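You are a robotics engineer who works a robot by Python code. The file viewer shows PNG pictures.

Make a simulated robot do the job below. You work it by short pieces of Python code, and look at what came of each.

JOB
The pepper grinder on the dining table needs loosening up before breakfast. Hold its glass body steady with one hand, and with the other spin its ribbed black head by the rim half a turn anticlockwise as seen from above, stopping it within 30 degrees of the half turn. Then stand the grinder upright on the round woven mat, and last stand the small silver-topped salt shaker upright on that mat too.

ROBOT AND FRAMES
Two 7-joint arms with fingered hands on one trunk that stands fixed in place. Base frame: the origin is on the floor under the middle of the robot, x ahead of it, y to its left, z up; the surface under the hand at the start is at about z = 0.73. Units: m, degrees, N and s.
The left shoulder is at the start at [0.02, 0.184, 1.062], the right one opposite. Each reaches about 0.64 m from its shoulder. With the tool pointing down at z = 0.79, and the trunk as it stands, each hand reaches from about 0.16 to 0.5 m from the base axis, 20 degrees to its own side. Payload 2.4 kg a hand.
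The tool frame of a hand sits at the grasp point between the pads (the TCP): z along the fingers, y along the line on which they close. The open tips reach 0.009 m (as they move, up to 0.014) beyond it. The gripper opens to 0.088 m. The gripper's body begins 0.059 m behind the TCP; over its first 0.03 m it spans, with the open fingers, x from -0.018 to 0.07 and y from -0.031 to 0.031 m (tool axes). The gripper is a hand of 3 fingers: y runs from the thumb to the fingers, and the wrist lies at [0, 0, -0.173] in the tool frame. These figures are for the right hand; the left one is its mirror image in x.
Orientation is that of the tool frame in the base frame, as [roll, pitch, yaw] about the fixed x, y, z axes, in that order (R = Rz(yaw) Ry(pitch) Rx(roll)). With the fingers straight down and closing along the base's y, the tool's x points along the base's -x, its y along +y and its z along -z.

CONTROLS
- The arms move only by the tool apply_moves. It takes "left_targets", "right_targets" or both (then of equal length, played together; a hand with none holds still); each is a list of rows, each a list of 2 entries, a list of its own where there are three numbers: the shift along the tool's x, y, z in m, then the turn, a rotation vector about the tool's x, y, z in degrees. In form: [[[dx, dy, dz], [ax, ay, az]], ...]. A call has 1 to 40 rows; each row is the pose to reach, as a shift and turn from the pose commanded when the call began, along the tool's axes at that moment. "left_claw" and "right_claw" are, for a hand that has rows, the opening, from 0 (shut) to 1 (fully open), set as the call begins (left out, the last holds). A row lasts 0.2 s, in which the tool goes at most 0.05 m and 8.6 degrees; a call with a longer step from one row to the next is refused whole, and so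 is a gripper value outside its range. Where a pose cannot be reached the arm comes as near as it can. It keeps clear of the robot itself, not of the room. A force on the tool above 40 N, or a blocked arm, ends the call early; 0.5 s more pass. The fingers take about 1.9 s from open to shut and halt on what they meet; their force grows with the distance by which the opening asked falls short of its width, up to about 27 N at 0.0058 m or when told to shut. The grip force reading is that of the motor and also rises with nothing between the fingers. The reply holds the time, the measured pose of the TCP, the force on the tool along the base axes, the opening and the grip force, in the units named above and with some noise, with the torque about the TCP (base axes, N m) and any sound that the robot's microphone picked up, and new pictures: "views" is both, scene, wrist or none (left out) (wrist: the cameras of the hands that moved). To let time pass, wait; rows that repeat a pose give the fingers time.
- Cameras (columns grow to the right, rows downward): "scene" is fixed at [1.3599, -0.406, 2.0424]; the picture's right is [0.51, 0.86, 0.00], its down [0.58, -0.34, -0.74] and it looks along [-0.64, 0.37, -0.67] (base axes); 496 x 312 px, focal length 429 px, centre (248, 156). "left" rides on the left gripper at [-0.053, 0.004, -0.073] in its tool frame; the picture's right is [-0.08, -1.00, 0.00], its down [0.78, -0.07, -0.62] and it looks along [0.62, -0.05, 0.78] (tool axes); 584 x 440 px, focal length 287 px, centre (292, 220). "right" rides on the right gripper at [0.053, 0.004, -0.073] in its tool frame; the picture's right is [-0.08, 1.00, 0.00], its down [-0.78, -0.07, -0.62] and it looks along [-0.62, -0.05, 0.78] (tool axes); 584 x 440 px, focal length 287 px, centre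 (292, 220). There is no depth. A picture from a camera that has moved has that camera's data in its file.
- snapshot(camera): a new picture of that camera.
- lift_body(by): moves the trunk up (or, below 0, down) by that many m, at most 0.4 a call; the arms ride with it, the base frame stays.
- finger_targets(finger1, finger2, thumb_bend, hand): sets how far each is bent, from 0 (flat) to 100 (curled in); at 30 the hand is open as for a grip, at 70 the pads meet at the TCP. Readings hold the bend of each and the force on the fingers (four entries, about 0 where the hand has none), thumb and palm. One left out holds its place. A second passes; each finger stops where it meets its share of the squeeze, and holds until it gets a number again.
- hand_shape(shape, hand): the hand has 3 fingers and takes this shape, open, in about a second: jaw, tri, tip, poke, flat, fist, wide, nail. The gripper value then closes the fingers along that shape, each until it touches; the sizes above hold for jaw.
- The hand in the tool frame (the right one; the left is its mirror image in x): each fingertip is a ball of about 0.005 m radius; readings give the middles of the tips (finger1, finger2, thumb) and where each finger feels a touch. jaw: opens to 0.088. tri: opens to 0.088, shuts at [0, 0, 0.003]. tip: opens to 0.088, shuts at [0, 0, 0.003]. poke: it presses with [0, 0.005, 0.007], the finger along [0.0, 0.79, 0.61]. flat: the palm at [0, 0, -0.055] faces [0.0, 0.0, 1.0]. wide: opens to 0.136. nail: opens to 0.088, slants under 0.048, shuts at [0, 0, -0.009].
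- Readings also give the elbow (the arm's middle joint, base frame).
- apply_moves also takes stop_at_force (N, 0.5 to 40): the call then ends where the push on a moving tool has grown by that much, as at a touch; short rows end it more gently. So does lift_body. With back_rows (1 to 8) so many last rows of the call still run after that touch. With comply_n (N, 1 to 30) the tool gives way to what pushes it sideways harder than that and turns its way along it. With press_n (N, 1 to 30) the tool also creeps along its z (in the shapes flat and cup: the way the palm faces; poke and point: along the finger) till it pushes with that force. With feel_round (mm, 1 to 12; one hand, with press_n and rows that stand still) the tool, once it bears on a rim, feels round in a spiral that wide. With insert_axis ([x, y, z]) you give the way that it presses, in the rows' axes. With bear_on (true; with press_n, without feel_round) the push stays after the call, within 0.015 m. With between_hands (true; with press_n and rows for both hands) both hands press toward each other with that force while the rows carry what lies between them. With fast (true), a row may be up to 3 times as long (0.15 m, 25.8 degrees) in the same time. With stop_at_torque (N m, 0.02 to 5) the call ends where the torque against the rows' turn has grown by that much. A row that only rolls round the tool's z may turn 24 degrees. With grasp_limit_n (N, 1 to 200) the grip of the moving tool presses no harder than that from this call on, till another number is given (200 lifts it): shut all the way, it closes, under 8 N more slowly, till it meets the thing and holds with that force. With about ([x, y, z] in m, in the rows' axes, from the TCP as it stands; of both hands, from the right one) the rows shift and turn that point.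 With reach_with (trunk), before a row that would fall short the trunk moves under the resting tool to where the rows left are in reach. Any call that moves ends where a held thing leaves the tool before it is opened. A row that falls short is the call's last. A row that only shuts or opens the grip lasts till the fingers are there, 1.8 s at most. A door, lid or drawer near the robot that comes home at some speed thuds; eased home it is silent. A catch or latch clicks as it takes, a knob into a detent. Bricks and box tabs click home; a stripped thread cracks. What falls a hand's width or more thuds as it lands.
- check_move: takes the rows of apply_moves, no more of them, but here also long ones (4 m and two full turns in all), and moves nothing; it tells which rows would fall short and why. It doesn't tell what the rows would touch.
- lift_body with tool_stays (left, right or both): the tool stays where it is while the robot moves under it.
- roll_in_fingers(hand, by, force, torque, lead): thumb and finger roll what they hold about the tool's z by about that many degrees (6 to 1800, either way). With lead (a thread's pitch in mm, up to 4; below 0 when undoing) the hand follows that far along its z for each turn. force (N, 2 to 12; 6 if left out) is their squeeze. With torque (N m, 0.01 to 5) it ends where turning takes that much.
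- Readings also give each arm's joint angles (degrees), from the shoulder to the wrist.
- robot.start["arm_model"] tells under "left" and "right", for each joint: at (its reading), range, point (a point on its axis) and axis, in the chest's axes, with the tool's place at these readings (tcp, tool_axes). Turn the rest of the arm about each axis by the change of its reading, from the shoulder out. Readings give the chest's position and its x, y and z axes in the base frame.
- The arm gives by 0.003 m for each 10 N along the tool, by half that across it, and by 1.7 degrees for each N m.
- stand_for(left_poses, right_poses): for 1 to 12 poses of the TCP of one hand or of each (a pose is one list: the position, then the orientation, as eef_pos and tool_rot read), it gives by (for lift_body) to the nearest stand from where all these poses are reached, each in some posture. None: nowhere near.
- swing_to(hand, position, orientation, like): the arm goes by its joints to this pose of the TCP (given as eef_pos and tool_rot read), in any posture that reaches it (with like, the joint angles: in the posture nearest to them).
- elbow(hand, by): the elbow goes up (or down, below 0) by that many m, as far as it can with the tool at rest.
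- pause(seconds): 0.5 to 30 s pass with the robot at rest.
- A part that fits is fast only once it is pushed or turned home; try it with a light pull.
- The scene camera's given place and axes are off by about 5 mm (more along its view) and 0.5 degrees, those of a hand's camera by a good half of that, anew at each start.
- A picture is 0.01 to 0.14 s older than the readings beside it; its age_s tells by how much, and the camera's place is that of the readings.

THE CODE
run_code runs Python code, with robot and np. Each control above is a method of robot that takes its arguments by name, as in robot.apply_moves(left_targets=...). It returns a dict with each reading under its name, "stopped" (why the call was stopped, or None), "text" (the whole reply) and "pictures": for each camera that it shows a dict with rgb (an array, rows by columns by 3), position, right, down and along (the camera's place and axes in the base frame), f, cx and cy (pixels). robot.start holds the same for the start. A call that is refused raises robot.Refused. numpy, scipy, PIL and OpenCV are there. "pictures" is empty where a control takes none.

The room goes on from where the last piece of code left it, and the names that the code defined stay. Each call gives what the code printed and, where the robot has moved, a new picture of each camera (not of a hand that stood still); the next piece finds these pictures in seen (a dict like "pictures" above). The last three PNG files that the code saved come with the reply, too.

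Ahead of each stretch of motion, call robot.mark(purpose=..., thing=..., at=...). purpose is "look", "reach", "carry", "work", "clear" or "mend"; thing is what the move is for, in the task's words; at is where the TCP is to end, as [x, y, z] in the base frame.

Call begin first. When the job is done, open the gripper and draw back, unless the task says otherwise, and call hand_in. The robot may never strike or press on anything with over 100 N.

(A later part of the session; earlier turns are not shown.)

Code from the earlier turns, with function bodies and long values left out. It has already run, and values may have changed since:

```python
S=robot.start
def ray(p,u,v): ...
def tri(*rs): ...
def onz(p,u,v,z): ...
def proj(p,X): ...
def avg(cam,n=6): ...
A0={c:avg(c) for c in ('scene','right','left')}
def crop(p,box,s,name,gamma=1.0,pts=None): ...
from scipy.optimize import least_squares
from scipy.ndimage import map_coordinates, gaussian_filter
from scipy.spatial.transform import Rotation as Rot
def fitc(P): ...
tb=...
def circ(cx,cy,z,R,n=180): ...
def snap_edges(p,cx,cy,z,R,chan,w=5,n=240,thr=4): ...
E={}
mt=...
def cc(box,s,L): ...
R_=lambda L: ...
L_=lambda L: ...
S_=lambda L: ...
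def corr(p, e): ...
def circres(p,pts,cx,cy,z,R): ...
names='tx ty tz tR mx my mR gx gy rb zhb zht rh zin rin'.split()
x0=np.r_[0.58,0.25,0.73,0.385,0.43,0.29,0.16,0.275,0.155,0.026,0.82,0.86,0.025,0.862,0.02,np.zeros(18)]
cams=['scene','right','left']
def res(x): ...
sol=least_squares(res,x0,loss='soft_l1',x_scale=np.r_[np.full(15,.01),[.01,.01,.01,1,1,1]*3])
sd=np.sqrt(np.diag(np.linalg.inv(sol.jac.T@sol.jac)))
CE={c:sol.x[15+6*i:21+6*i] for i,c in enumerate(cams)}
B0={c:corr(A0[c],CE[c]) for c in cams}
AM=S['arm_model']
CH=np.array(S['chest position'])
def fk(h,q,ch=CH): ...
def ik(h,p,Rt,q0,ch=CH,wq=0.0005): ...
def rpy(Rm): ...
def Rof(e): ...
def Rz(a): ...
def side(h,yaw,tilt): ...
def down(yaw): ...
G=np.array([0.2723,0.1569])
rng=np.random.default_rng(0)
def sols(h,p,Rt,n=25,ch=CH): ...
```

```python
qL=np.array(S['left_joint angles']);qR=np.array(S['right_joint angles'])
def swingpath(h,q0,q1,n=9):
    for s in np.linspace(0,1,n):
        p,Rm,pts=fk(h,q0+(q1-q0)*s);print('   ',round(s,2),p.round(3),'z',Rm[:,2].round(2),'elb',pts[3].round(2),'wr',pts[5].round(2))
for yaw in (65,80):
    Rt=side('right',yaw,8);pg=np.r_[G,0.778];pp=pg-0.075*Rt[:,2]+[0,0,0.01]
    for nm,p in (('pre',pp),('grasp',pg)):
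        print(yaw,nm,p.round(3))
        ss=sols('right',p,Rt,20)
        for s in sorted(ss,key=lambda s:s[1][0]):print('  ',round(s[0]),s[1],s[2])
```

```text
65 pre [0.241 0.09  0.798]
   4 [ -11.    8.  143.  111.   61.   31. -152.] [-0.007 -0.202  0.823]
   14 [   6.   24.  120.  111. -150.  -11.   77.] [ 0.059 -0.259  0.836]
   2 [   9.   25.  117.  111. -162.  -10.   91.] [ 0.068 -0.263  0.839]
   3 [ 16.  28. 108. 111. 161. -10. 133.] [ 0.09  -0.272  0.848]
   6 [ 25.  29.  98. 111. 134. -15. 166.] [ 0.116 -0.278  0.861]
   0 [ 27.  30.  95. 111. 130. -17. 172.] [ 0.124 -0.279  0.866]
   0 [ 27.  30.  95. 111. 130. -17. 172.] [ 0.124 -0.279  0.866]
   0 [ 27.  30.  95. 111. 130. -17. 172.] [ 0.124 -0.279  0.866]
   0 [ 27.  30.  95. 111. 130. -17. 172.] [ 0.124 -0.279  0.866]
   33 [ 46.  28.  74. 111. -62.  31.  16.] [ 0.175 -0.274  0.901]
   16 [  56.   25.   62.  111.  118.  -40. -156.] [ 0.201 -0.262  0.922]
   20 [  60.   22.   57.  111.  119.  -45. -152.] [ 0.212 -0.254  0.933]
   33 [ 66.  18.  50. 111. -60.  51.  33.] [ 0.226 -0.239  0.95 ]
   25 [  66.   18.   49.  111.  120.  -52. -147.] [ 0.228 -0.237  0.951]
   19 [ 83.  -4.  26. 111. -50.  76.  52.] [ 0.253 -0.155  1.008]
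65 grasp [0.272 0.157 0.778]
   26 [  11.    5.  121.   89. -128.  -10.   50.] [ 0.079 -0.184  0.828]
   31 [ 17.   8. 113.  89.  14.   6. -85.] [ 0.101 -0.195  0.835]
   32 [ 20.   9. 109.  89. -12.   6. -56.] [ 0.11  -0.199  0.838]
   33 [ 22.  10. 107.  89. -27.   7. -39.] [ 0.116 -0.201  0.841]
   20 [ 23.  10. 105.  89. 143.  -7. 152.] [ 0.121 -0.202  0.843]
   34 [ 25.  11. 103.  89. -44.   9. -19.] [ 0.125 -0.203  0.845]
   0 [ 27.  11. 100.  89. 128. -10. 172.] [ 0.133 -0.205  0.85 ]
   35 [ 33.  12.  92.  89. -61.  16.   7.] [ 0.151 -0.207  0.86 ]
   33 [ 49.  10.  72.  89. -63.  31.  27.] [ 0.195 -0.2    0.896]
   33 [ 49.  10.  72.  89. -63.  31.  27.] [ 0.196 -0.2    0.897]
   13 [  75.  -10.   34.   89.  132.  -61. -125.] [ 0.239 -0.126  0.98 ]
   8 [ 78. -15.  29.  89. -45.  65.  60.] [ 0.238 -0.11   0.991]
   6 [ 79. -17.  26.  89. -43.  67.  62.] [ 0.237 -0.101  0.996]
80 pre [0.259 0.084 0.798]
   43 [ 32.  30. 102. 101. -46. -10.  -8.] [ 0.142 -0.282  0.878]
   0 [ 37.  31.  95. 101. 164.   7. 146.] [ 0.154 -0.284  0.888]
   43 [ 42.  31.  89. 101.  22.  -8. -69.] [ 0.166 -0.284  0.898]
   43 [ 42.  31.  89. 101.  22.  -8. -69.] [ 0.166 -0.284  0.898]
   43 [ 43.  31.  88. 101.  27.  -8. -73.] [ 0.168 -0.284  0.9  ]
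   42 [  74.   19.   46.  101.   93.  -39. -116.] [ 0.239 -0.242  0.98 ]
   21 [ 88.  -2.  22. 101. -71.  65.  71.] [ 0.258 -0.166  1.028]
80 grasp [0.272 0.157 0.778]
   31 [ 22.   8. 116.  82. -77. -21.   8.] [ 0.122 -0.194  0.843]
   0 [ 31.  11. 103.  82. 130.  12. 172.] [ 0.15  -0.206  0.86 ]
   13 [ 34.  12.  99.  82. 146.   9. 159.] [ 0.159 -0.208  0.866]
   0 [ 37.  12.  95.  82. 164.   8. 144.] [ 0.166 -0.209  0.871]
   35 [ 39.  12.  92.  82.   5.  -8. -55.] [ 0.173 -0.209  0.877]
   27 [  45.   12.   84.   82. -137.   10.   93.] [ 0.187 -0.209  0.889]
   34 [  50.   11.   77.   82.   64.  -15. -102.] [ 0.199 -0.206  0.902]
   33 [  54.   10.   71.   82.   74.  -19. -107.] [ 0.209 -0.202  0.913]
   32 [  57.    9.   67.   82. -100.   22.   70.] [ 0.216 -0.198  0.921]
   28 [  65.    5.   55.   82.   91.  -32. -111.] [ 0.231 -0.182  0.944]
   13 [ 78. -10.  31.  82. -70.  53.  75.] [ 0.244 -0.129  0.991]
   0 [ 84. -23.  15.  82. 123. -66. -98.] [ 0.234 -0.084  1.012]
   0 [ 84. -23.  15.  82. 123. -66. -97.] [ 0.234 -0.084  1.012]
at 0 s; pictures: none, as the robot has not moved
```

```python
for nm,p in (('pre',np.r_[G,0.93]),('grasp',np.r_[G,0.835]),('mat',[0.39,0.32,0.84]),('salt',[0.415,0.09,0.78]),('salt2',[0.42,0.22,0.785])):
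    print(nm)
    ss=sols('left',np.array(p),down(0),24)
    last=None
    for s in sorted(ss,key=lambda s:(s[1][5]>0,s[1][2])):
        if last is None or np.abs(s[1]-last).max()>14: print('  ',round(s[0]),s[1],s[2]);last=s[1]
def rows_to(p0,R0,poses):
    return [[list(map(float,R0.T@(np.array(p)-p0))),list(map(float,np.degrees(Rot.from_matrix(R0.T@Rm).as_rotvec())))] for p,Rm in poses]
pL=np.array(S['left_eef_pos']);RL=Rof(S['left_tool_rot'])
for y0 in (-170,-150,-120,-90):
    poses=[(pL+(np.r_[G,0.92]-pL)*s,down(y0*s)) for s in (.25,.5,.75,1)]+[(np.r_[G,0.835],down(y0+a)) for a in (0,45,90,135,180)]+[([*G,0.87],down(y0+180)),([0.39,0.32,0.85],down(y0+180)),([0.415,0.09,0.85],down(y0+180)),([0.415,0.09,0.78],down(y0+180))]
    try: print(y0,robot.check_move(left_targets=rows_to(pL,RL,poses))['text'])
    except robot.Refused as e: print(y0,'refused',e)
```

```text
pre
   11 [ -55.  131. -119.  126.  -73.  -76.  159.] [0.172 0.35  1.15 ]
   0 [159. -23.  -7. 126.  38. -40.  61.] [0.125 0.094 1.258]
   18 [139.  41.  43. 126. -65. -63. 154.] [0.162 0.327 1.194]
   10 [105.  53.  84. 126. -79. -89. 162.] [0.181 0.36  1.1  ]
   8 [  84.   51.  107.  126.  -85. -103.  164.] [0.189 0.357 1.053]
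   0 [ 159.  -23.   -7.  126. -142.   40. -119.] [0.125 0.094 1.258]
   18 [134.  44.  49. 126. 112.  68. -24.] [0.166 0.337 1.178]
   18 [ 96.  53.  94. 126.  98.  95. -17.] [0.184 0.36  1.08 ]
   11 [ 82.  51. 110. 126.  94. 104. -16.] [0.189 0.356 1.047]
grasp
   0 [ -66.  137. -133.  125.  -90.  -59.  165.] [0.199 0.334 1.121]
   0 [137. -23.  -7. 125.  64. -24.  40.] [0.19  0.094 1.205]
   19 [137.  -3.   6. 125. -10. -12. 105.] [0.202 0.172 1.218]
   19 [137.   1.   8. 125. -25. -13. 120.] [0.203 0.184 1.218]
   19 [135.  11.  14. 125. -59. -21. 149.] [0.206 0.225 1.209]
   7 [ 99.  50.  66. 125. -95. -73. 165.] [0.192 0.353 1.077]
   0 [ 137.  -23.   -7.  125. -116.   24. -140.] [0.19  0.094 1.205]
   10 [ 138.  -13.   -1.  125. -139.   16. -121.] [0.197 0.131 1.216]
   9 [137.   1.   8. 125. 155.  13. -60.] [0.203 0.184 1.218]
   19 [136.   8.  12. 125. 130.  18. -38.] [0.205 0.211 1.213]
   19 [ 89.  52.  78. 125.  82.  80. -16.] [0.187 0.358 1.052]
   18 [ 61.  51. 110. 125.  74.  97. -20.] [0.174 0.355 0.987]
mat
   0 [ -66.  135. -147.   75.  -59.  -59.  103.] [0.194 0.343 1.115]
   39 [120.  16. -12.  75.   4. -44.  67.] [0.231 0.255 1.154]
   55 [114.  45.  35.  75. -61. -60. 104.] [0.193 0.345 1.113]
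   19 [  62.   52.  124.   75. -109.  -96.  107.] [0.172 0.36  0.997]
   21 [ 112.   -2.  -39.   75. -133.   53. -138.] [0.25  0.194 1.131]
   12 [ 117.    6.  -26.   75. -152.   47. -127.] [0.242 0.222 1.147]
   0 [ 121.   24.   -1.   75.  164.   45. -100.] [0.22  0.283 1.152]
   32 [118.  39.  21.  75. 132.  53. -82.] [0.202 0.327 1.131]
   45 [103.  52.  57.  75. 104.  70. -72.] [0.183 0.361 1.083]
   22 [ 66.  54. 117.  75.  75.  93. -72.] [0.172 0.364 1.007]
salt
   0 [105. -23. -14.  63.  27. -45.  89.] [0.242 0.098 1.093]
   7 [106. -16.  -1.  63.   7. -43.  99.] [0.249 0.121 1.098]
   35 [ 88.  14.  64.  63. -79. -65. 137.] [0.257 0.22  1.04 ]
   35 [ 79.  17.  81.  63. -94. -75. 137.] [0.252 0.229 1.014]
   31 [  71.   17.   98.   63. -108.  -84.  136.] [0.244 0.229 0.986]
   0 [ 105.  -23.  -14.   63. -152.   45.  -92.] [0.242 0.097 1.093]
   36 [ 90.  13.  59.  63. 106.  63. -44.] [0.258 0.216 1.048]
   0 [ 49.   3. 147.  63.  27. 104. -62.] [0.216 0.184 0.921]
salt2
   0 [ 91. -23. -60.  66.  76. -63.  51.] [0.249 0.112 1.052]
   7 [ 99. -16. -40.  66.  56. -53.  56.] [0.255 0.134 1.08 ]
   23 [107.   0.  -9.  66.  13. -42.  77.] [0.257 0.19  1.106]
   43 [104.  20.  25.  66. -41. -47. 108.] [0.248 0.257 1.094]
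   49 [ 89.  34.  64.  66. -80. -66. 120.] [0.231 0.299 1.045]
   36 [ 74.  36.  93.  66. -99. -79. 120.] [0.22  0.306 1.005]
   0 [  60.  -23. -120.   66.  -58.   93. -125.] [0.225 0.112 0.959]
   0 [  91.  -23.  -60.   66. -104.   63. -129.] [0.249 0.112 1.052]
   12 [ 103.  -11.  -29.   66. -137.   48. -119.] [0.256 0.152 1.092]
   32 [103.  23.  30.  66. 132.  49. -70.] [0.246 0.265 1.089]
-170 every row is in reach
left fingertips at the last pose, as now bent (base frame): [[0.414, 0.139, 0.777], [0.398, 0.136, 0.777], [0.424, 0.04, 0.777]]
-150 every row is in reach
left fingertips at the last pose, as now bent (base frame): [[0.397, 0.136, 0.777], [0.383, 0.128, 0.777], [0.44, 0.046, 0.777]]
-120 every row is in reach
left fingertips at the last pose, as now bent (base frame): [[0.376, 0.121, 0.777], [0.368, 0.107, 0.777], [0.458, 0.064, 0.777]]
-90 left hand would fall short: row 12, 13 (row 12: joint 2, 7 at its end (1 is at the shoulder); short by 0.013 m and 0.0 degrees; another posture of the arm reaches the last pose; with reach_with the robot looks for a place from which the rows are in reach)
left fingertips at the last pose, as now bent (base frame): [[0.366, 0.097, 0.777], [0.366, 0.081, 0.777], [0.465, 0.089, 0.777]]
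at 0 s; pictures: scene
```

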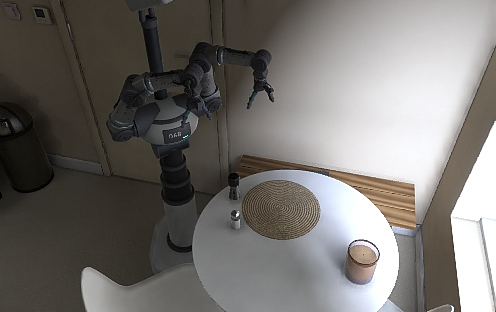

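```python
from scipy.spatial.transform import Slerp
def bez(P,s):
    P=[np.array(p,float) for p in P]
    while len(P)>1:P=[a+(b-a)*s for a,b in zip(P[:-1],P[1:])]
    return P[0]
def ease(n,a=0.25):
    t=(np.arange(n)+.5)/n;v=np.minimum(1,np.minimum(t,1-t)/a);v=np.sin(v*np.pi/2)
    return np.cumsum(v)/v.sum()
def slerp(Ra,Rb,s): return Ra@Rot.from_rotvec(Rot.from_matrix(Ra.T@Rb).as_rotvec()*s).as_matrix()
def steps(p0,R0,poses):
    ps=[(p0,R0)]+list(poses)
    return max(np.linalg.norm(np.array(b[0])-a[0]) for a,b in zip(ps,ps[1:])),max(np.degrees(Rot.from_matrix(a[1].T@b[1]).magnitude()) for a,b in zip(ps,ps[1:]))
pR=np.array(S['right_eef_pos']);RR=Rof(S['right_tool_rot'])
Y0=-160;RS=side('right',72,7)
preR=np.r_[G,0.778]-0.075*RS[:,2]+[0,0,0.003]
preL=np.r_[G,0.925]
n=25;ss=ease(n,0.25)
posL=[(bez([pL,[0.27,0.25,1.08],preL+[0,0.01,0.06],preL],s),slerp(RL,down(Y0),s)) for s in ss]
posR=[(bez([pR,[0.30,0.0,1.05],preR-0.05*RS[:,2]+[0.02,0,0.08],preR],s),slerp(RR,RS,s)) for s in ss]
print(steps(pL,RL,posL),steps(pR,RR,posR),preR)
r=robot.check_move(left_targets=rows_to(pL,RL,posL),right_targets=rows_to(pR,RR,posR));print(r['text'])
q=qR.astype(float)
for (p,Rm),(pl,_) in zip(posR,posL):
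    q,e=ik('right',p,Rm,q,wq=0.002);pts=fk('right',q)[2]
    print(p.round(3),q.round(0),round(e,2),pts[3].round(2),pts[5].round(2),round(np.linalg.norm(pl-p),2))
# the whole job, coarse
gR=np.r_[G,0.778]+0.006*RS[:,2]
L2=posL[4::5]+[(preL,down(Y0))]+[(np.r_[G,0.835],down(Y0+a)) for a in (0,30,60,90,120,150,180,195)]
R2=posR[4::5]+[(gR,RS)]*9
print(robot.check_move(left_targets=rows_to(pL,RL,L2),right_targets=rows_to(pR,RR,R2))['text'])
```

```text
(np.float64(0.014148442699724971), np.float64(7.808478419576695)) (np.float64(0.02142810131206643), np.float64(6.241259787459104)) [0.24929648 0.08610244 0.7901402 ]
every row is in reach
left fingertips at the last pose, as now bent (base frame): [[0.281, 0.107, 0.922], [0.296, 0.113, 0.922], [0.255, 0.203, 0.922]]
right fingertips at the last pose, as now bent (base frame): [[0.297, 0.076, 0.797], [0.296, 0.074, 0.781], [0.202, 0.105, 0.789]]
[0.276 0.019 1.179] [ 155.   -8.   53.   52.  -15. -106.  -42.] 0.0 [ 0.13 -0.13  1.27] [0.28 0.02 1.35] 0.27
[0.277 0.018 1.171] [ 155.   -7.   52.   55.  -14. -103.  -40.] 0.0 [ 0.13 -0.14  1.27] [0.28 0.01 1.34] 0.27
[0.279 0.017 1.16 ] [155.  -4.  52.  60. -12. -99. -38.] 0.0 [ 0.14 -0.15  1.27] [0.29 0.   1.33] 0.27
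[0.28  0.015 1.145] [154.  -1.  51.  66. -11. -93. -35.] 0.0 [ 0.14 -0.16  1.27] [ 0.29 -0.01  1.32] 0.26
[0.282 0.014 1.126] [154.   2.  50.  73.  -9. -87. -32.] 0.0 [ 0.14 -0.17  1.27] [ 0.3  -0.02  1.3 ] 0.26
[0.282 0.014 1.106] [153.   5.  49.  80.  -7. -80. -30.] 0.0 [ 0.15 -0.18  1.27] [ 0.31 -0.03  1.27] 0.25
[0.283 0.015 1.085] [151.   8.  47.  86.  -5. -72. -28.] 0.0 [ 0.15 -0.2   1.26] [ 0.31 -0.04  1.25] 0.24
[0.282 0.016 1.064] [150.  10.  46.  92.  -3. -65. -27.] 0.0 [ 0.16 -0.21  1.26] [ 0.31 -0.05  1.22] 0.23
[0.281 0.017 1.042] [147.  13.  45.  98.  -1. -57. -26.] 0.0 [ 0.16 -0.22  1.25] [ 0.31 -0.06  1.19] 0.22
[0.279 0.02  1.021] [145.  15.  44. 103.   1. -50. -26.] 0.0 [ 0.17 -0.23  1.24] [ 0.31 -0.07  1.16] 0.22
[0.277 0.022 1.   ] [141.  17.  43. 108.   3. -42. -27.] 0.0 [ 0.18 -0.24  1.23] [ 0.31 -0.08  1.13] 0.21
[0.275 0.026 0.979] [136.  20.  43. 112.   4. -35. -28.] 0.0 [ 0.19 -0.25  1.21] [ 0.3  -0.09  1.1 ] 0.2
[0.272 0.03  0.958] [130.  23.  44. 115.   6. -27. -29.] 0.0 [ 0.21 -0.26  1.19] [ 0.3  -0.1   1.07] 0.19
[0.269 0.034 0.938] [123.  25.  46. 117.   7. -20. -31.] 0.0 [ 0.22 -0.27  1.17] [ 0.29 -0.1   1.04] 0.18
[0.266 0.039 0.918] [115.  28.  49. 119.   7. -14. -34.] 0.0 [ 0.23 -0.28  1.14] [ 0.28 -0.1   1.01] 0.18
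[0.263 0.044 0.899] [105.  32.  53. 120.   7.  -8. -36.] 0.0 [ 0.23 -0.29  1.1 ] [ 0.27 -0.11  0.98] 0.17
[0.261 0.049 0.88 ] [ 94.  34.  58. 120.   5.  -3. -39.] 0.0 [ 0.23 -0.3   1.06] [ 0.26 -0.11  0.96] 0.17
[0.258 0.055 0.862] [ 81.  36.  65. 119.   3.   1. -41.] 0.0 [ 0.22 -0.31  1.02] [ 0.25 -0.1   0.93] 0.16
[0.255 0.061 0.845] [ 69.  37.  73. 117.   0.   3. -43.] 0.0 [ 0.21 -0.31  0.98] [ 0.24 -0.1   0.9 ] 0.16
[0.253 0.068 0.829] [ 56.  37.  81. 115.  -3.   4. -44.] 0.0 [ 0.19 -0.31  0.94] [ 0.23 -0.1   0.88] 0.16
[0.251 0.074 0.816] [ 45.  35.  89. 112.  -6.   3. -45.] 0.0 [ 0.17 -0.3   0.91] [ 0.22 -0.09  0.85] 0.16
[0.25  0.079 0.804] [ 36.  33.  95. 109.  -8.   2. -47.] 0.0 [ 0.15 -0.29  0.89] [ 0.21 -0.09  0.83] 0.15
[0.25  0.083 0.797] [ 29.  31. 100. 107.  -9.   1. -48.] 0.0 [ 0.13 -0.29  0.87] [ 0.2  -0.08  0.82] 0.15
[0.249 0.085 0.792] [ 25.  30. 103. 105. -10.  -0. -49.] 0.0 [ 0.12 -0.28  0.86] [ 0.2  -0.08  0.81] 0.15
[0.249 0.086 0.79 ] [ 24.  29. 104. 104. -11.  -0. -49.] 0.0 [ 0.12 -0.28  0.86] [ 0.2  -0.08  0.81] 0.15
every row is in reach
left fingertips at the last pose, as now bent (base frame): [[0.25, 0.201, 0.832], [0.237, 0.191, 0.832], [0.301, 0.115, 0.832]]
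right fingertips at the last pose, as now bent (base frame): [[0.322, 0.153, 0.784], [0.321, 0.151, 0.768], [0.227, 0.181, 0.776]]
at 0 s; pictures: scene
```

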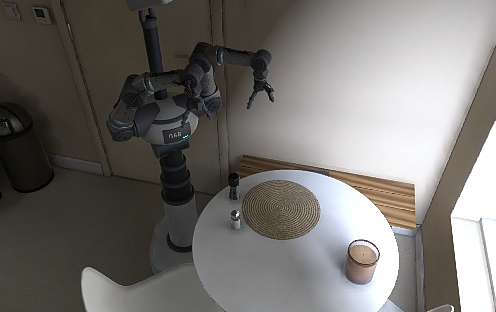

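```python
CMD={'left':(pL,RL),'right':(pR,RR)}
def show(r,hs=('left','right')):
    print('t',r['t'],'stopped',r['stopped'])
    for h in hs:
        print(h,*[f"{k}={r.get(h+'_'+k)}" for k in ('eef_pos','tool_rot','ft_force','wrist_torque','gripper_width','grip_force','finger forces','fingertips','joint angles','elbow')],sep='\n   ')
def go(L=None,R=None,**kw):
    global last
    a={}
    if L is not None:a['left_targets']=rows_to(*CMD['left'],L)
    if R is not None:a['right_targets']=rows_to(*CMD['right'],R)
    r=robot.apply_moves(**a,**kw);last=r
    for h,P in (('left',L),('right',R)):
        if P is not None:
            CMD[h]=(np.array(P[-1][0],float),P[-1][1]) if not r['stopped'] else (np.array(r[h+'_eef_pos']),Rof(r[h+'_tool_rot']))
    return r
robot.mark(purpose='reach',thing="pepper grinder's glass body (right hand) and its head (left hand)",at=[float(x) for x in preR.round(3)])
r=go(posL,posR,left_claw=0.85,right_claw=1.0)
print(r['text'])
```

```text
t: 5.5
left_eef_pos: [0.2718, 0.1571, 0.926]
left_tool_rot: [-179.8, 0.1, 19.9]
left_ft_force: [-0.5, 0.1, -0.2]
left_wrist_torque: [0.0, -0.04, -0.01]
left_gripper_width: 0.0745
left_grip_force: 0.1
left_shape: jaw
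left_bend: [36.0, 36.0, 36.0]
left_finger forces: [0.0, 0.1, 0.0, 0.1, 0.0, 0.0]
left_fingertips: [[-0.0085, 0.0422, 0.0038], [0.0083, 0.0416, 0.0041], [-0.0001, -0.0441, 0.0028]]
left_joint angles: [157.9, -2.7, 5.8, 125.9, 0.4, -31.8, -63.9]
left_elbow: [0.1335, 0.1722, 1.2722]
right_eef_pos: [0.2483, 0.085, 0.7895]
right_tool_rot: [-180.0, -83.1, 72.1]
right_ft_force: [1.0, -0.5, -0.3]
right_wrist_torque: [0.03, 0.02, 0.03]
right_gripper_width: 0.0883
right_grip_force: 0.1
right_shape: jaw
right_bend: [30.0, 30.0, 30.0]
right_finger forces: [0.1, 0.1, 0.0, 0.0, 0.0, 0.1]
right_fingertips: [[0.0082, 0.0487, 0.0042], [-0.0079, 0.0491, 0.0052], [-0.001, -0.05, 0.0024]]
right_joint angles: [23.7, 29.2, 104.0, 104.3, -10.1, -0.6, -49.8]
right_elbow: [0.1143, -0.2784, 0.8621]
left joints allow a turn about the tool's z of: [170.0, -270.0]
right joints allow a turn about the tool's z of: [360.0, -270.0]
trunk travel left (down, up): [-0.275, 0.555]
chest position: [0.0004, 0.0007, 1.0605]
chest axes: [[1.0, 0.0, -0.0002], [0.0, 1.0, 0.0], [0.0002, 0.0, 1.0]]
at 6 s; pictures: scene, right, left
```

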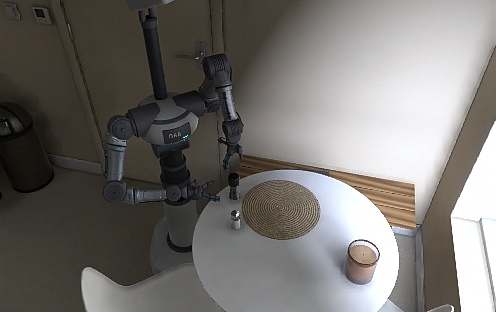

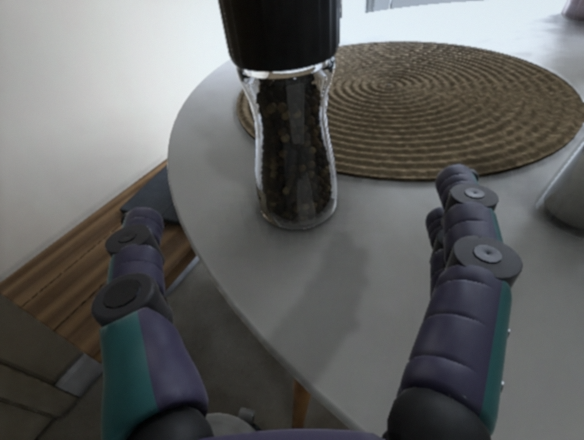

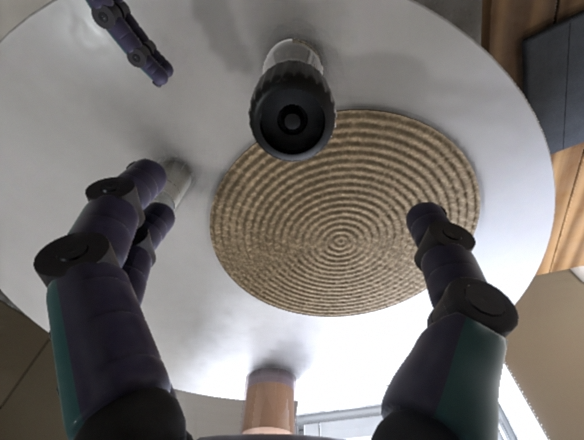

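```python
A1={'right':avg('right',4),'left':avg('left',4)}
S1=dict(seen)
B1={c:corr(A1[c],CE[c]) for c in A1}
v=dict(zip(names,sol.x))
def gpts(p,v): return np.vstack([proj(p,circ(v['gx'],v['gy'],z,R,60)) for z,R in ((v['tz']+.003,v['rb']),(v['zhb'],v['rh']),(v['zht'],v['rh']),(v['zin'],v['rin']))])
crop(A1['right'],(200,0,370,245),5,'a.png',0.55,gpts(B1['right'],v))
crop(A1['left'],(235,25,350,175),8,'b.png',0.6,gpts(B1['left'],v))
crop(S1['right'],(200,0,370,245),5,'c.png',0.55)
```

```text
at 6 s; pictures: a.png, b.png, c.png
```

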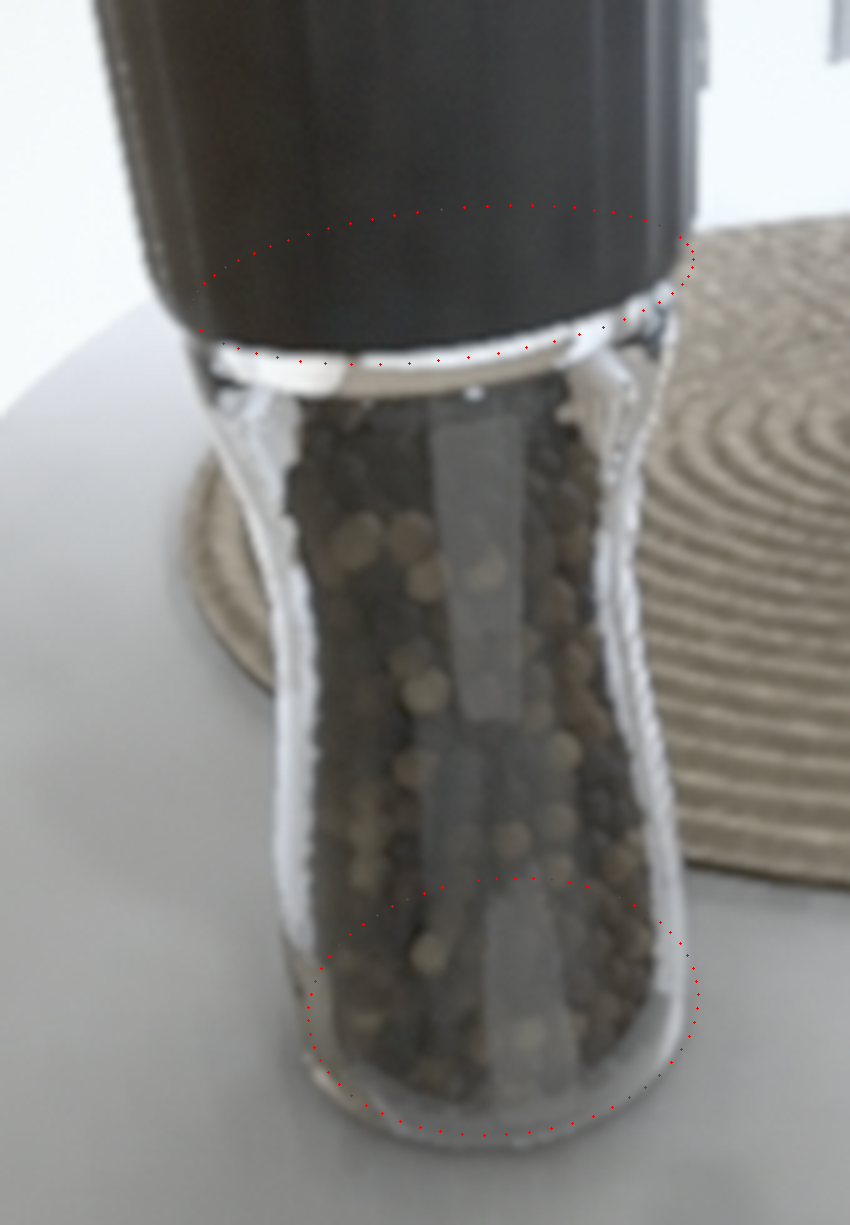

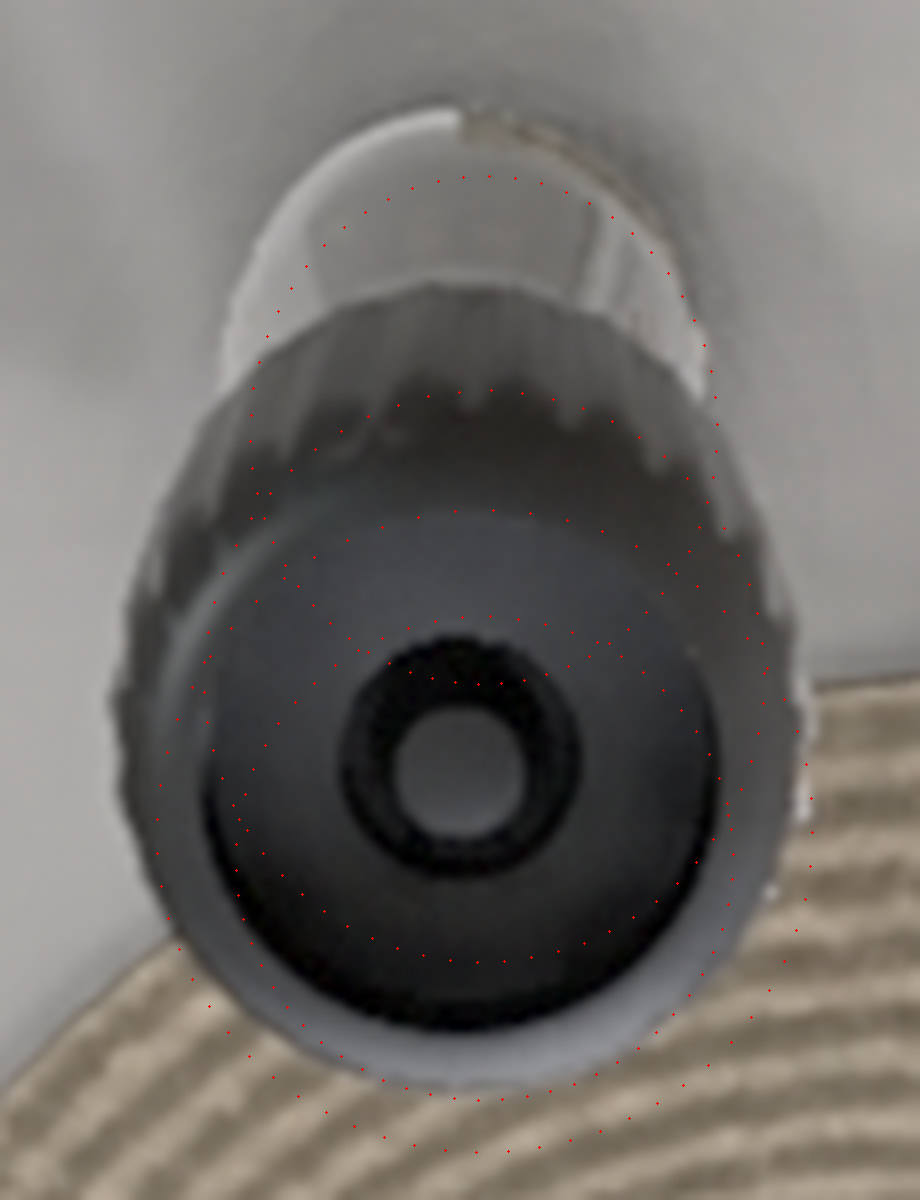

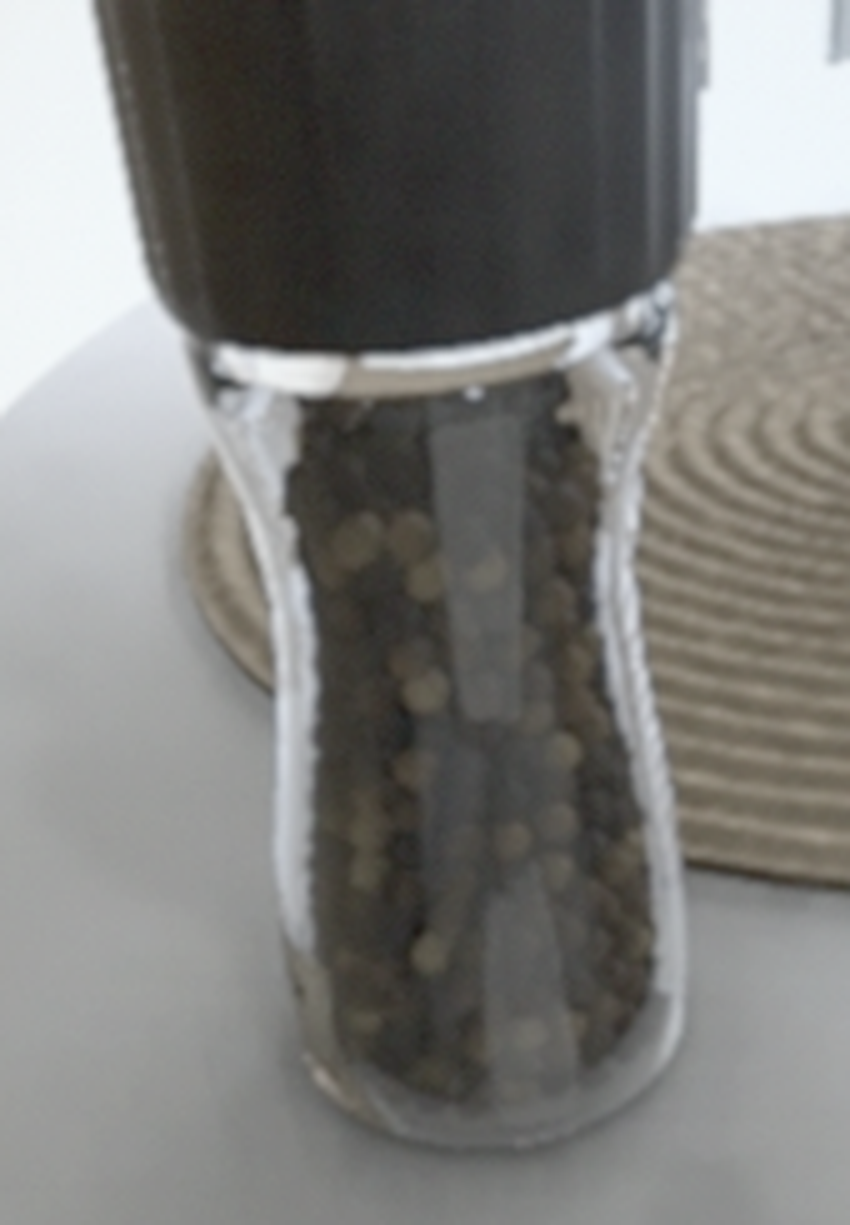

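```python
R1=lambda L:cc((200,0),5,L);L1=lambda L:cc((235,25),8,L)
VIEWS={'scene':('scene',A0['scene']),'right':('right',A0['right']),'left':('left',A0['left']),'r1':('right',A1['right']),'l1':('left',A1['left'])}
E['r1','hb']=R1([(165,305),(200,335),(270,350),(350,353),(450,345),(550,326),(630,300),(678,270)])
E['r1','b0']=R1([(320,1095),(380,1130),(450,1147),(520,1147),(590,1127),(650,1090)])
E['l1','b']=L1([(245,275),(290,195),(370,125),(460,105),(550,128),(630,190),(680,275)])
E['l1','hb']=L1([(215,410),(270,350),(360,300),(450,282),(540,290),(620,325),(690,395)])
E['l1','ht']=L1([(118,780),(150,880),(210,980),(310,1060),(460,1095),(600,1062),(700,990),(770,890),(800,780)])
E['l1','in']=L1([(203,790),(230,890),(310,985),(460,1036),(600,990),(690,890),(720,770),(690,650),(600,550),(470,508),(330,545),(235,650)])
def tm_edges(key,p,pc):
    g=gaussian_filter(p['rgb'].mean(2),0.6)
    E[key,'t']=snap_edges(pc,v['tx'],v['ty'],v['tz']-.002,v['tR'],g,w=6,n=300,thr=6)
    g=gaussian_filter((p['rgb'][...,0]-p['rgb'][...,2])/(p['rgb'].mean(2)+10)*100,0.7)
    E[key,'m']=snap_edges(pc,v['mx'],v['my'],v['tz']+.003,v['mR'],g,w=7,n=120,thr=3)
tm_edges('r1',A1['right'],B1['right']);tm_edges('l1',A1['left'],B1['left'])
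def res(x):
    v=dict(zip(names,x));out=[]
    C={'t':(v['tx'],v['ty'],v['tz']-0.002,v['tR']),'m':(v['mx'],v['my'],v['tz']+0.003,v['mR']),'b':(v['gx'],v['gy'],v['tz']+0.008,v['rb']),'b0':(v['gx'],v['gy'],v['tz']+0.001,v['rb']-0.001),
       'hb':(v['gx'],v['gy'],v['zhb'],v['rh']),'ht':(v['gx'],v['gy'],v['zht'],v['rh']),'in':(v['gx'],v['gy'],v['zin'],v['rin'])}
    for j,(key,(c,p0)) in enumerate(VIEWS.items()):
        i=cams.index(c);e=x[15+6*i:21+6*i]+x[33+6*j:39+6*j];p=corr(p0,e)
        for k in C:
            if (key,k) in E and len(E[key,k]):
                w=1/0.7 if k not in ('t','m') else 1/0.7*min(1,np.sqrt(20/len(E[key,k])))
                out.append(w*circres(p,E[key,k],*C[k]))
        out.append(x[33+6*j:39+6*j]/np.array([.0005]*3+[.1]*3))
    for i,c in enumerate(cams):
        out.append(x[15+6*i:21+6*i]/(np.array([.005,.005,.01,.5,.5,.5]) if c=='scene' else np.array([.003,.003,.004,.3,.3,.3])))
    out.append([(v['tz']-0.73)/0.006])
    return np.concatenate(out)
nv=len(VIEWS)
sol2=least_squares(res,np.r_[sol.x,np.zeros(6*nv)],loss='soft_l1',x_scale=np.r_[np.full(15,.01),[.01,.01,.01,1,1,1]*(3+nv)])
sd=np.sqrt(np.diag(np.linalg.inv(sol2.jac.T@sol2.jac)))
for n,a,b in zip(names,sol2.x,sd):print(n,round(a,4),round(b,4))
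np.set_printoptions(suppress=True,linewidth=150)
print(sol2.x[15:].reshape(-1,6).round(4),np.sqrt(np.mean(sol2.fun**2)))
v=dict(zip(names,sol2.x));CE={c:sol2.x[15+6*i:21+6*i] for i,c in enumerate(cams)}
B1={c:corr(A1[c],CE[c]) for c in A1};B0={c:corr(A0[c],CE[c]) for c in cams}
crop(A1['right'],(0,0,584,440),2,'a.png',0.55,np.vstack([gpts(B1['right'],v),E['r1','t'],E['r1','m']]))
crop(A1['left'],(0,0,584,440),2,'b.png',0.6,np.vstack([gpts(B1['left'],v),E['l1','t'],E['l1','m']]))
# glass profile
Gx=np.array([v['gx'],v['gy']])
for u,w in R1([(190,350),(215,420),(255,520),(273,620),(277,740),(275,850),(285,950),(675,330),(655,430),(638,540),(645,660),(670,780),(685,880),(685,1000),(100,20),(140,250),(697,100),(695,220)]):
    o,d=ray(B1['right'],u,w);t=((Gx-o[:2])@d[:2])/(d[:2]@d[:2]);X=o+t*d
    print(round(X[2],4),round(np.linalg.norm(X[:2]-Gx),4))
```

```text
tx 0.5738 0.0011
ty 0.2502 0.001
tz 0.7321 0.0013
tR 0.3857 0.001
mx 0.4159 0.0008
my 0.2894 0.0008
mR 0.1592 0.0005
gx 0.2701 0.0006
gy 0.1557 0.0005
rb 0.0245 0.0002
zhb 0.8203 0.0012
zht 0.8509 0.0014
rh 0.0223 0.0002
zin 0.855 0.0013
rin 0.0162 0.0001
[[-0.0003 -0.0046 -0.0051  0.6413 -0.287  -0.2232]
 [-0.0011 -0.0044 -0.0018  0.2643 -0.0601 -0.1163]
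 [ 0.0004  0.0002  0.0016  0.3716  0.0065 -0.2973]
 [-0.     -0.     -0.      0.016  -0.01   -0.0082]
 [ 0.     -0.0001 -0.      0.1372 -0.0271 -0.0236]
 [ 0.     -0.     -0.0001  0.0377 -0.0183 -0.2239]
 [-0.      0.      0.     -0.0727  0.02    0.011 ]
 [-0.      0.      0.0001 -0.0094  0.019   0.0924]] 0.5725705974554177
0.8165 0.0211
0.8105 0.0201
0.8011 0.0182
0.7911 0.0183
0.7782 0.0202
0.7651 0.0228
0.7513 0.0241
0.814 0.0212
0.8057 0.0196
0.7954 0.0181
0.7829 0.0189
0.769 0.0217
0.7559 0.0236
0.7377 0.0241
0.8397 0.0228
0.8246 0.0234
0.8306 0.0226
0.8224 0.0227
at 6 s; pictures: a.png, b.png
```

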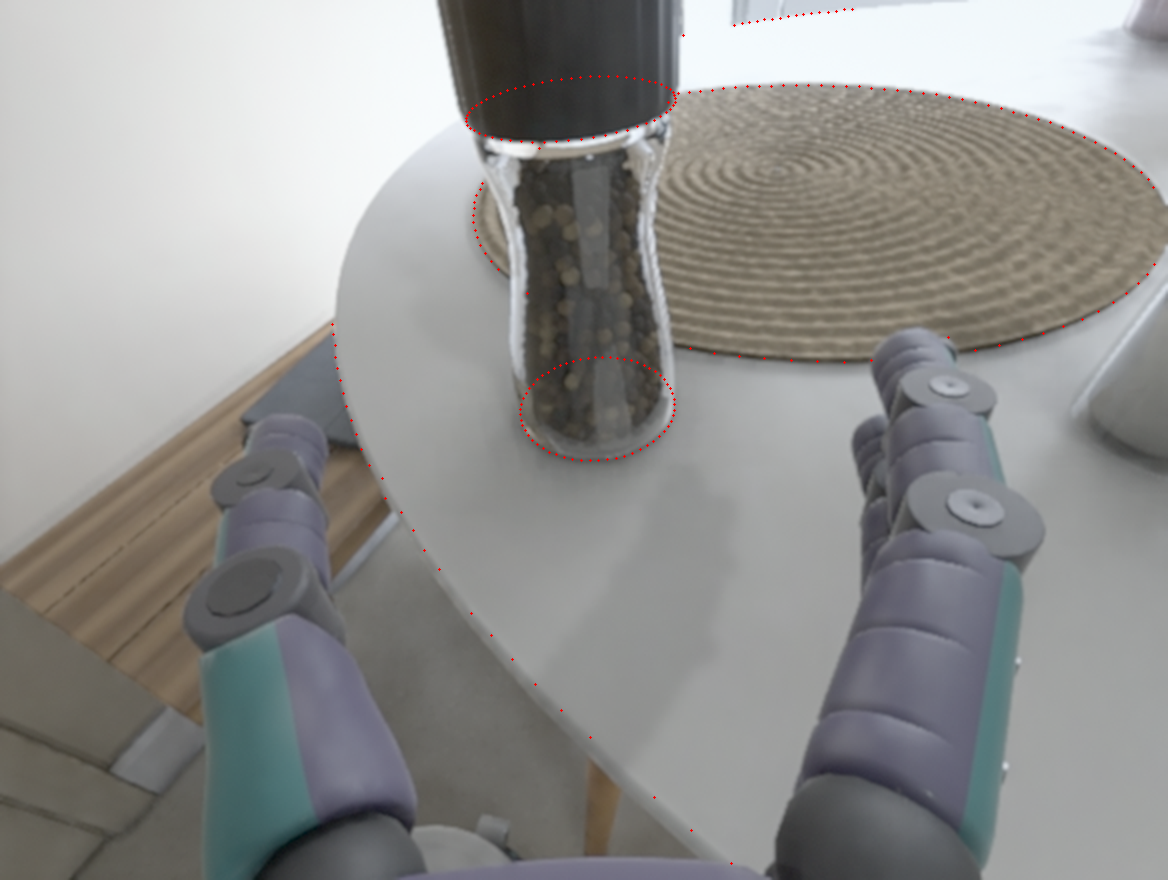

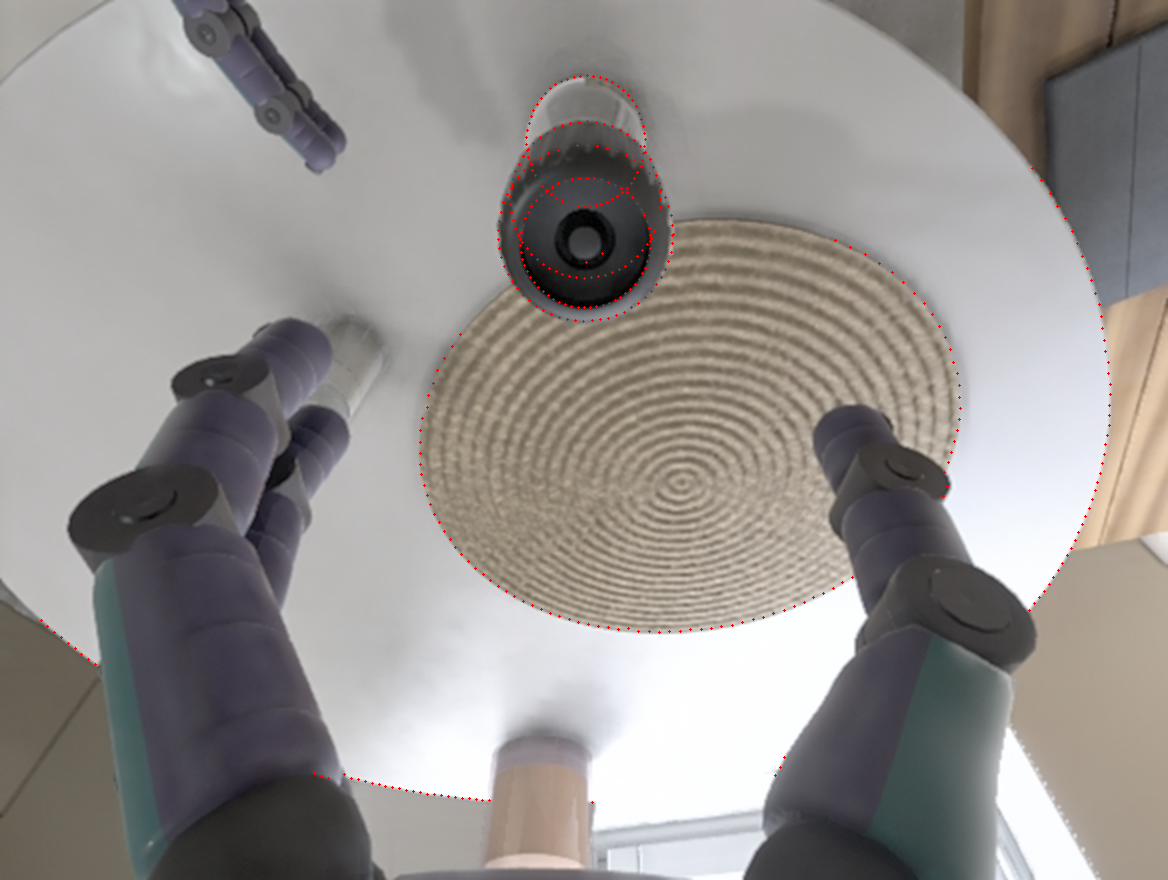

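```python
As=avg('scene',4)
crop(As,(140,100,270,240),7,'a.png',0.55)
G=np.array([v['gx'],v['gy']])
RS2=side('right',72,3)
gR=np.r_[G,0.780]+0.004*RS2[:,2]
L2=[(preL,down(Y0))]+[(np.r_[G,0.838],down(Y0+a)) for a in (0,30,60,90,120,150,180,195)]
print(robot.check_move(left_targets=rows_to(*CMD['left'],L2),right_targets=rows_to(*CMD['right'],[(gR,RS2)]*9))['text'])
```

```text
every row is in reach
left fingertips at the last pose, as now bent (base frame): [[0.252, 0.194, 0.834], [0.239, 0.185, 0.834], [0.295, 0.119, 0.835]]
right fingertips at the last pose, as now bent (base frame): [[0.319, 0.149, 0.787], [0.318, 0.148, 0.771], [0.224, 0.178, 0.779]]
at 6 s; pictures: scene, a.png
```

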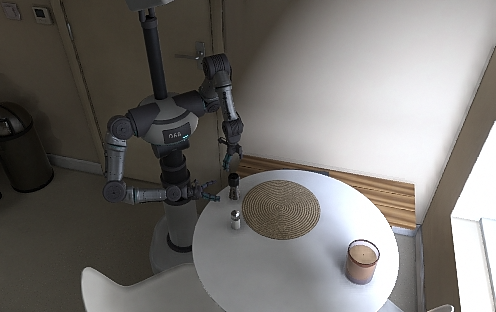

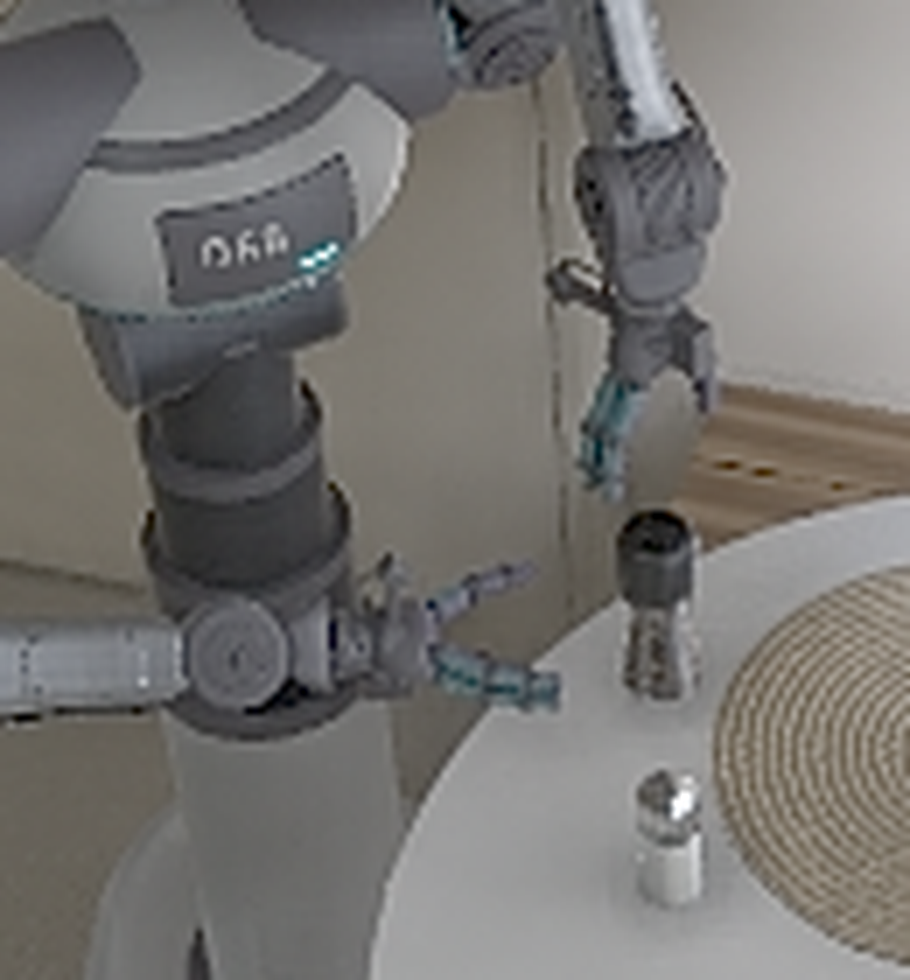

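```python
def line(h,p,Rm,n,a=0.4):
    p0,R0=CMD[h];return [(p0+(np.array(p)-p0)*s,slerp(R0,Rm,s)) for s in ease(n,a)]
RS2=side('right',72,4)
gR=np.r_[G,0.781]+0.005*RS2[:,2]
robot.mark(purpose='reach',thing="pepper grinder's glass body",at=[float(x) for x in gR.round(3)])
r=go(R=line('right',gR,RS2,6),right_claw=0.8)
show(r,['right'])
if not r['stopped']:
    r=go(R=[CMD['right']],right_claw=0.0)
    show(r,['right'])
```

```text
t 7.1 stopped None
right
   eef_pos=[0.2714, 0.1599, 0.7795]
   tool_rot=[179.4, -86.1, 72.8]
   ft_force=[0.5, 0.0, 0.5]
   wrist_torque=[-0.01, 0.02, 0.03]
   gripper_width=0.0659
   grip_force=0.1
   finger forces=[0.0, 0.1, 0.0, 0.0, 0.0, 0.0]
   fingertips=[[0.0083, 0.0392, 0.0036], [-0.0075, 0.0383, 0.0036], [-0.0004, -0.041, 0.0032]]
   joint angles=[25.3, 9.8, 105.4, 82.9, -11.9, -5.5, -51.3]
   elbow=[0.1293, -0.1992, 0.847]
t 10.0 stopped None
right
   eef_pos=[0.2716, 0.16, 0.7793]
   tool_rot=[179.4, -86.0, 72.7]
   ft_force=[0.8, 0.1, 0.7]
   wrist_torque=[-0.04, 0.02, 0.06]
   gripper_width=0.011
   grip_force=26.6
   finger forces=[3.1, 5.2, 0.0, 0.0, 7.5, 0.0]
   fingertips=[[0.0077, -0.0044, -0.0053], [-0.0081, -0.0017, -0.0033], [0.0008, 0.003, -0.0078]]
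   joint angles=[25.3, 9.7, 105.3, 82.8, -11.9, -5.5, -51.3]
   elbow=[0.1293, -0.1992, 0.847]
at 10 s; pictures: scene, right
```

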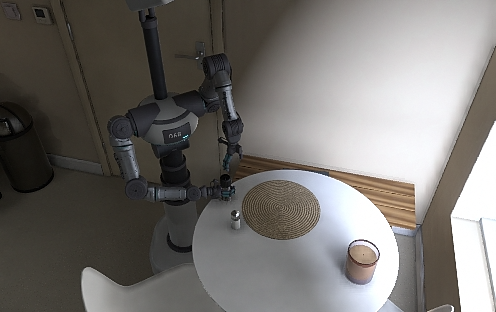

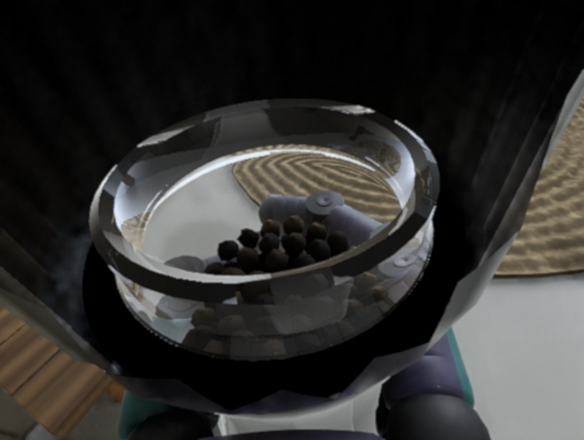

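```python
print(last['text'])
A2={'left':avg('left',4),'scene':avg('scene',4)}
B2={c:corr(A2[c],CE[c]) for c in A2}
crop(A2['left'],(0,0,584,440),2,'a.png',0.7)
crop(A2['scene'],(185,150,265,235),11,'b.png',0.55)
crop(A2['left'],(180,0,380,160),5,'c.png',0.6)
```

```text
t: 10.0
left_eef_pos: [0.2715, 0.1573, 0.9261]
left_tool_rot: [-179.8, 0.1, 20.0]
left_ft_force: [-0.3, 0.0, 0.1]
left_mean force: [0.04, -0.1, 0.05]
left_wrist_torque: [0.01, -0.01, 0.02]
left_gripper_width: 0.0745
left_grip_force: 0.1
left_shape: jaw
left_bend: [36.0, 36.0, 36.0]
left_finger forces: [0.1, 0.0, 0.0, 0.1, 0.0, 0.1]
left_fingertips: [[-0.0085, 0.0422, 0.0038], [0.0083, 0.0416, 0.0041], [-0.0001, -0.0441, 0.0028]]
left_joint angles: [157.9, -2.7, 5.8, 126.0, 0.4, -31.7, -63.9]
left_elbow: [0.1322, 0.1692, 1.2747]
right_eef_pos: [0.2716, 0.16, 0.7793]
right_tool_rot: [179.4, -86.0, 72.7]
right_ft_force: [0.8, 0.1, 0.7]
right_mean force: [-0.01, -0.03, 0.18]
right_wrist_torque: [-0.04, 0.02, 0.06]
right_gripper_width: 0.011
right_grip_force: 26.6
right_shape: jaw
right_bend: [80.0, 77.0, 71.0]
right_finger forces: [3.1, 5.2, 0.0, 0.0, 7.5, 0.0]
right_fingertips: [[0.0077, -0.0044, -0.0053], [-0.0081, -0.0017, -0.0033], [0.0008, 0.003, -0.0078]]
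right_touch: [[0.0079, 0.0165, -0.0421], [-0.0076, 0.0187, -0.0431], [-0.0012, -0.0176, -0.042]]
right_joint angles: [25.3, 9.7, 105.3, 82.8, -11.9, -5.5, -51.3]
right_elbow: [0.1293, -0.1992, 0.847]
right joints allow a turn about the tool's z of: [300.0, -170.0]
trunk travel left (down, up): [-0.275, 0.555]
chest position: [0.0003, 0.0007, 1.0605]
chest axes: [[1.0, 0.0, -0.0002], [0.0, 1.0, 0.0], [0.0002, 0.0, 1.0]]
at 10 s; pictures: a.png, b.png, c.png
```

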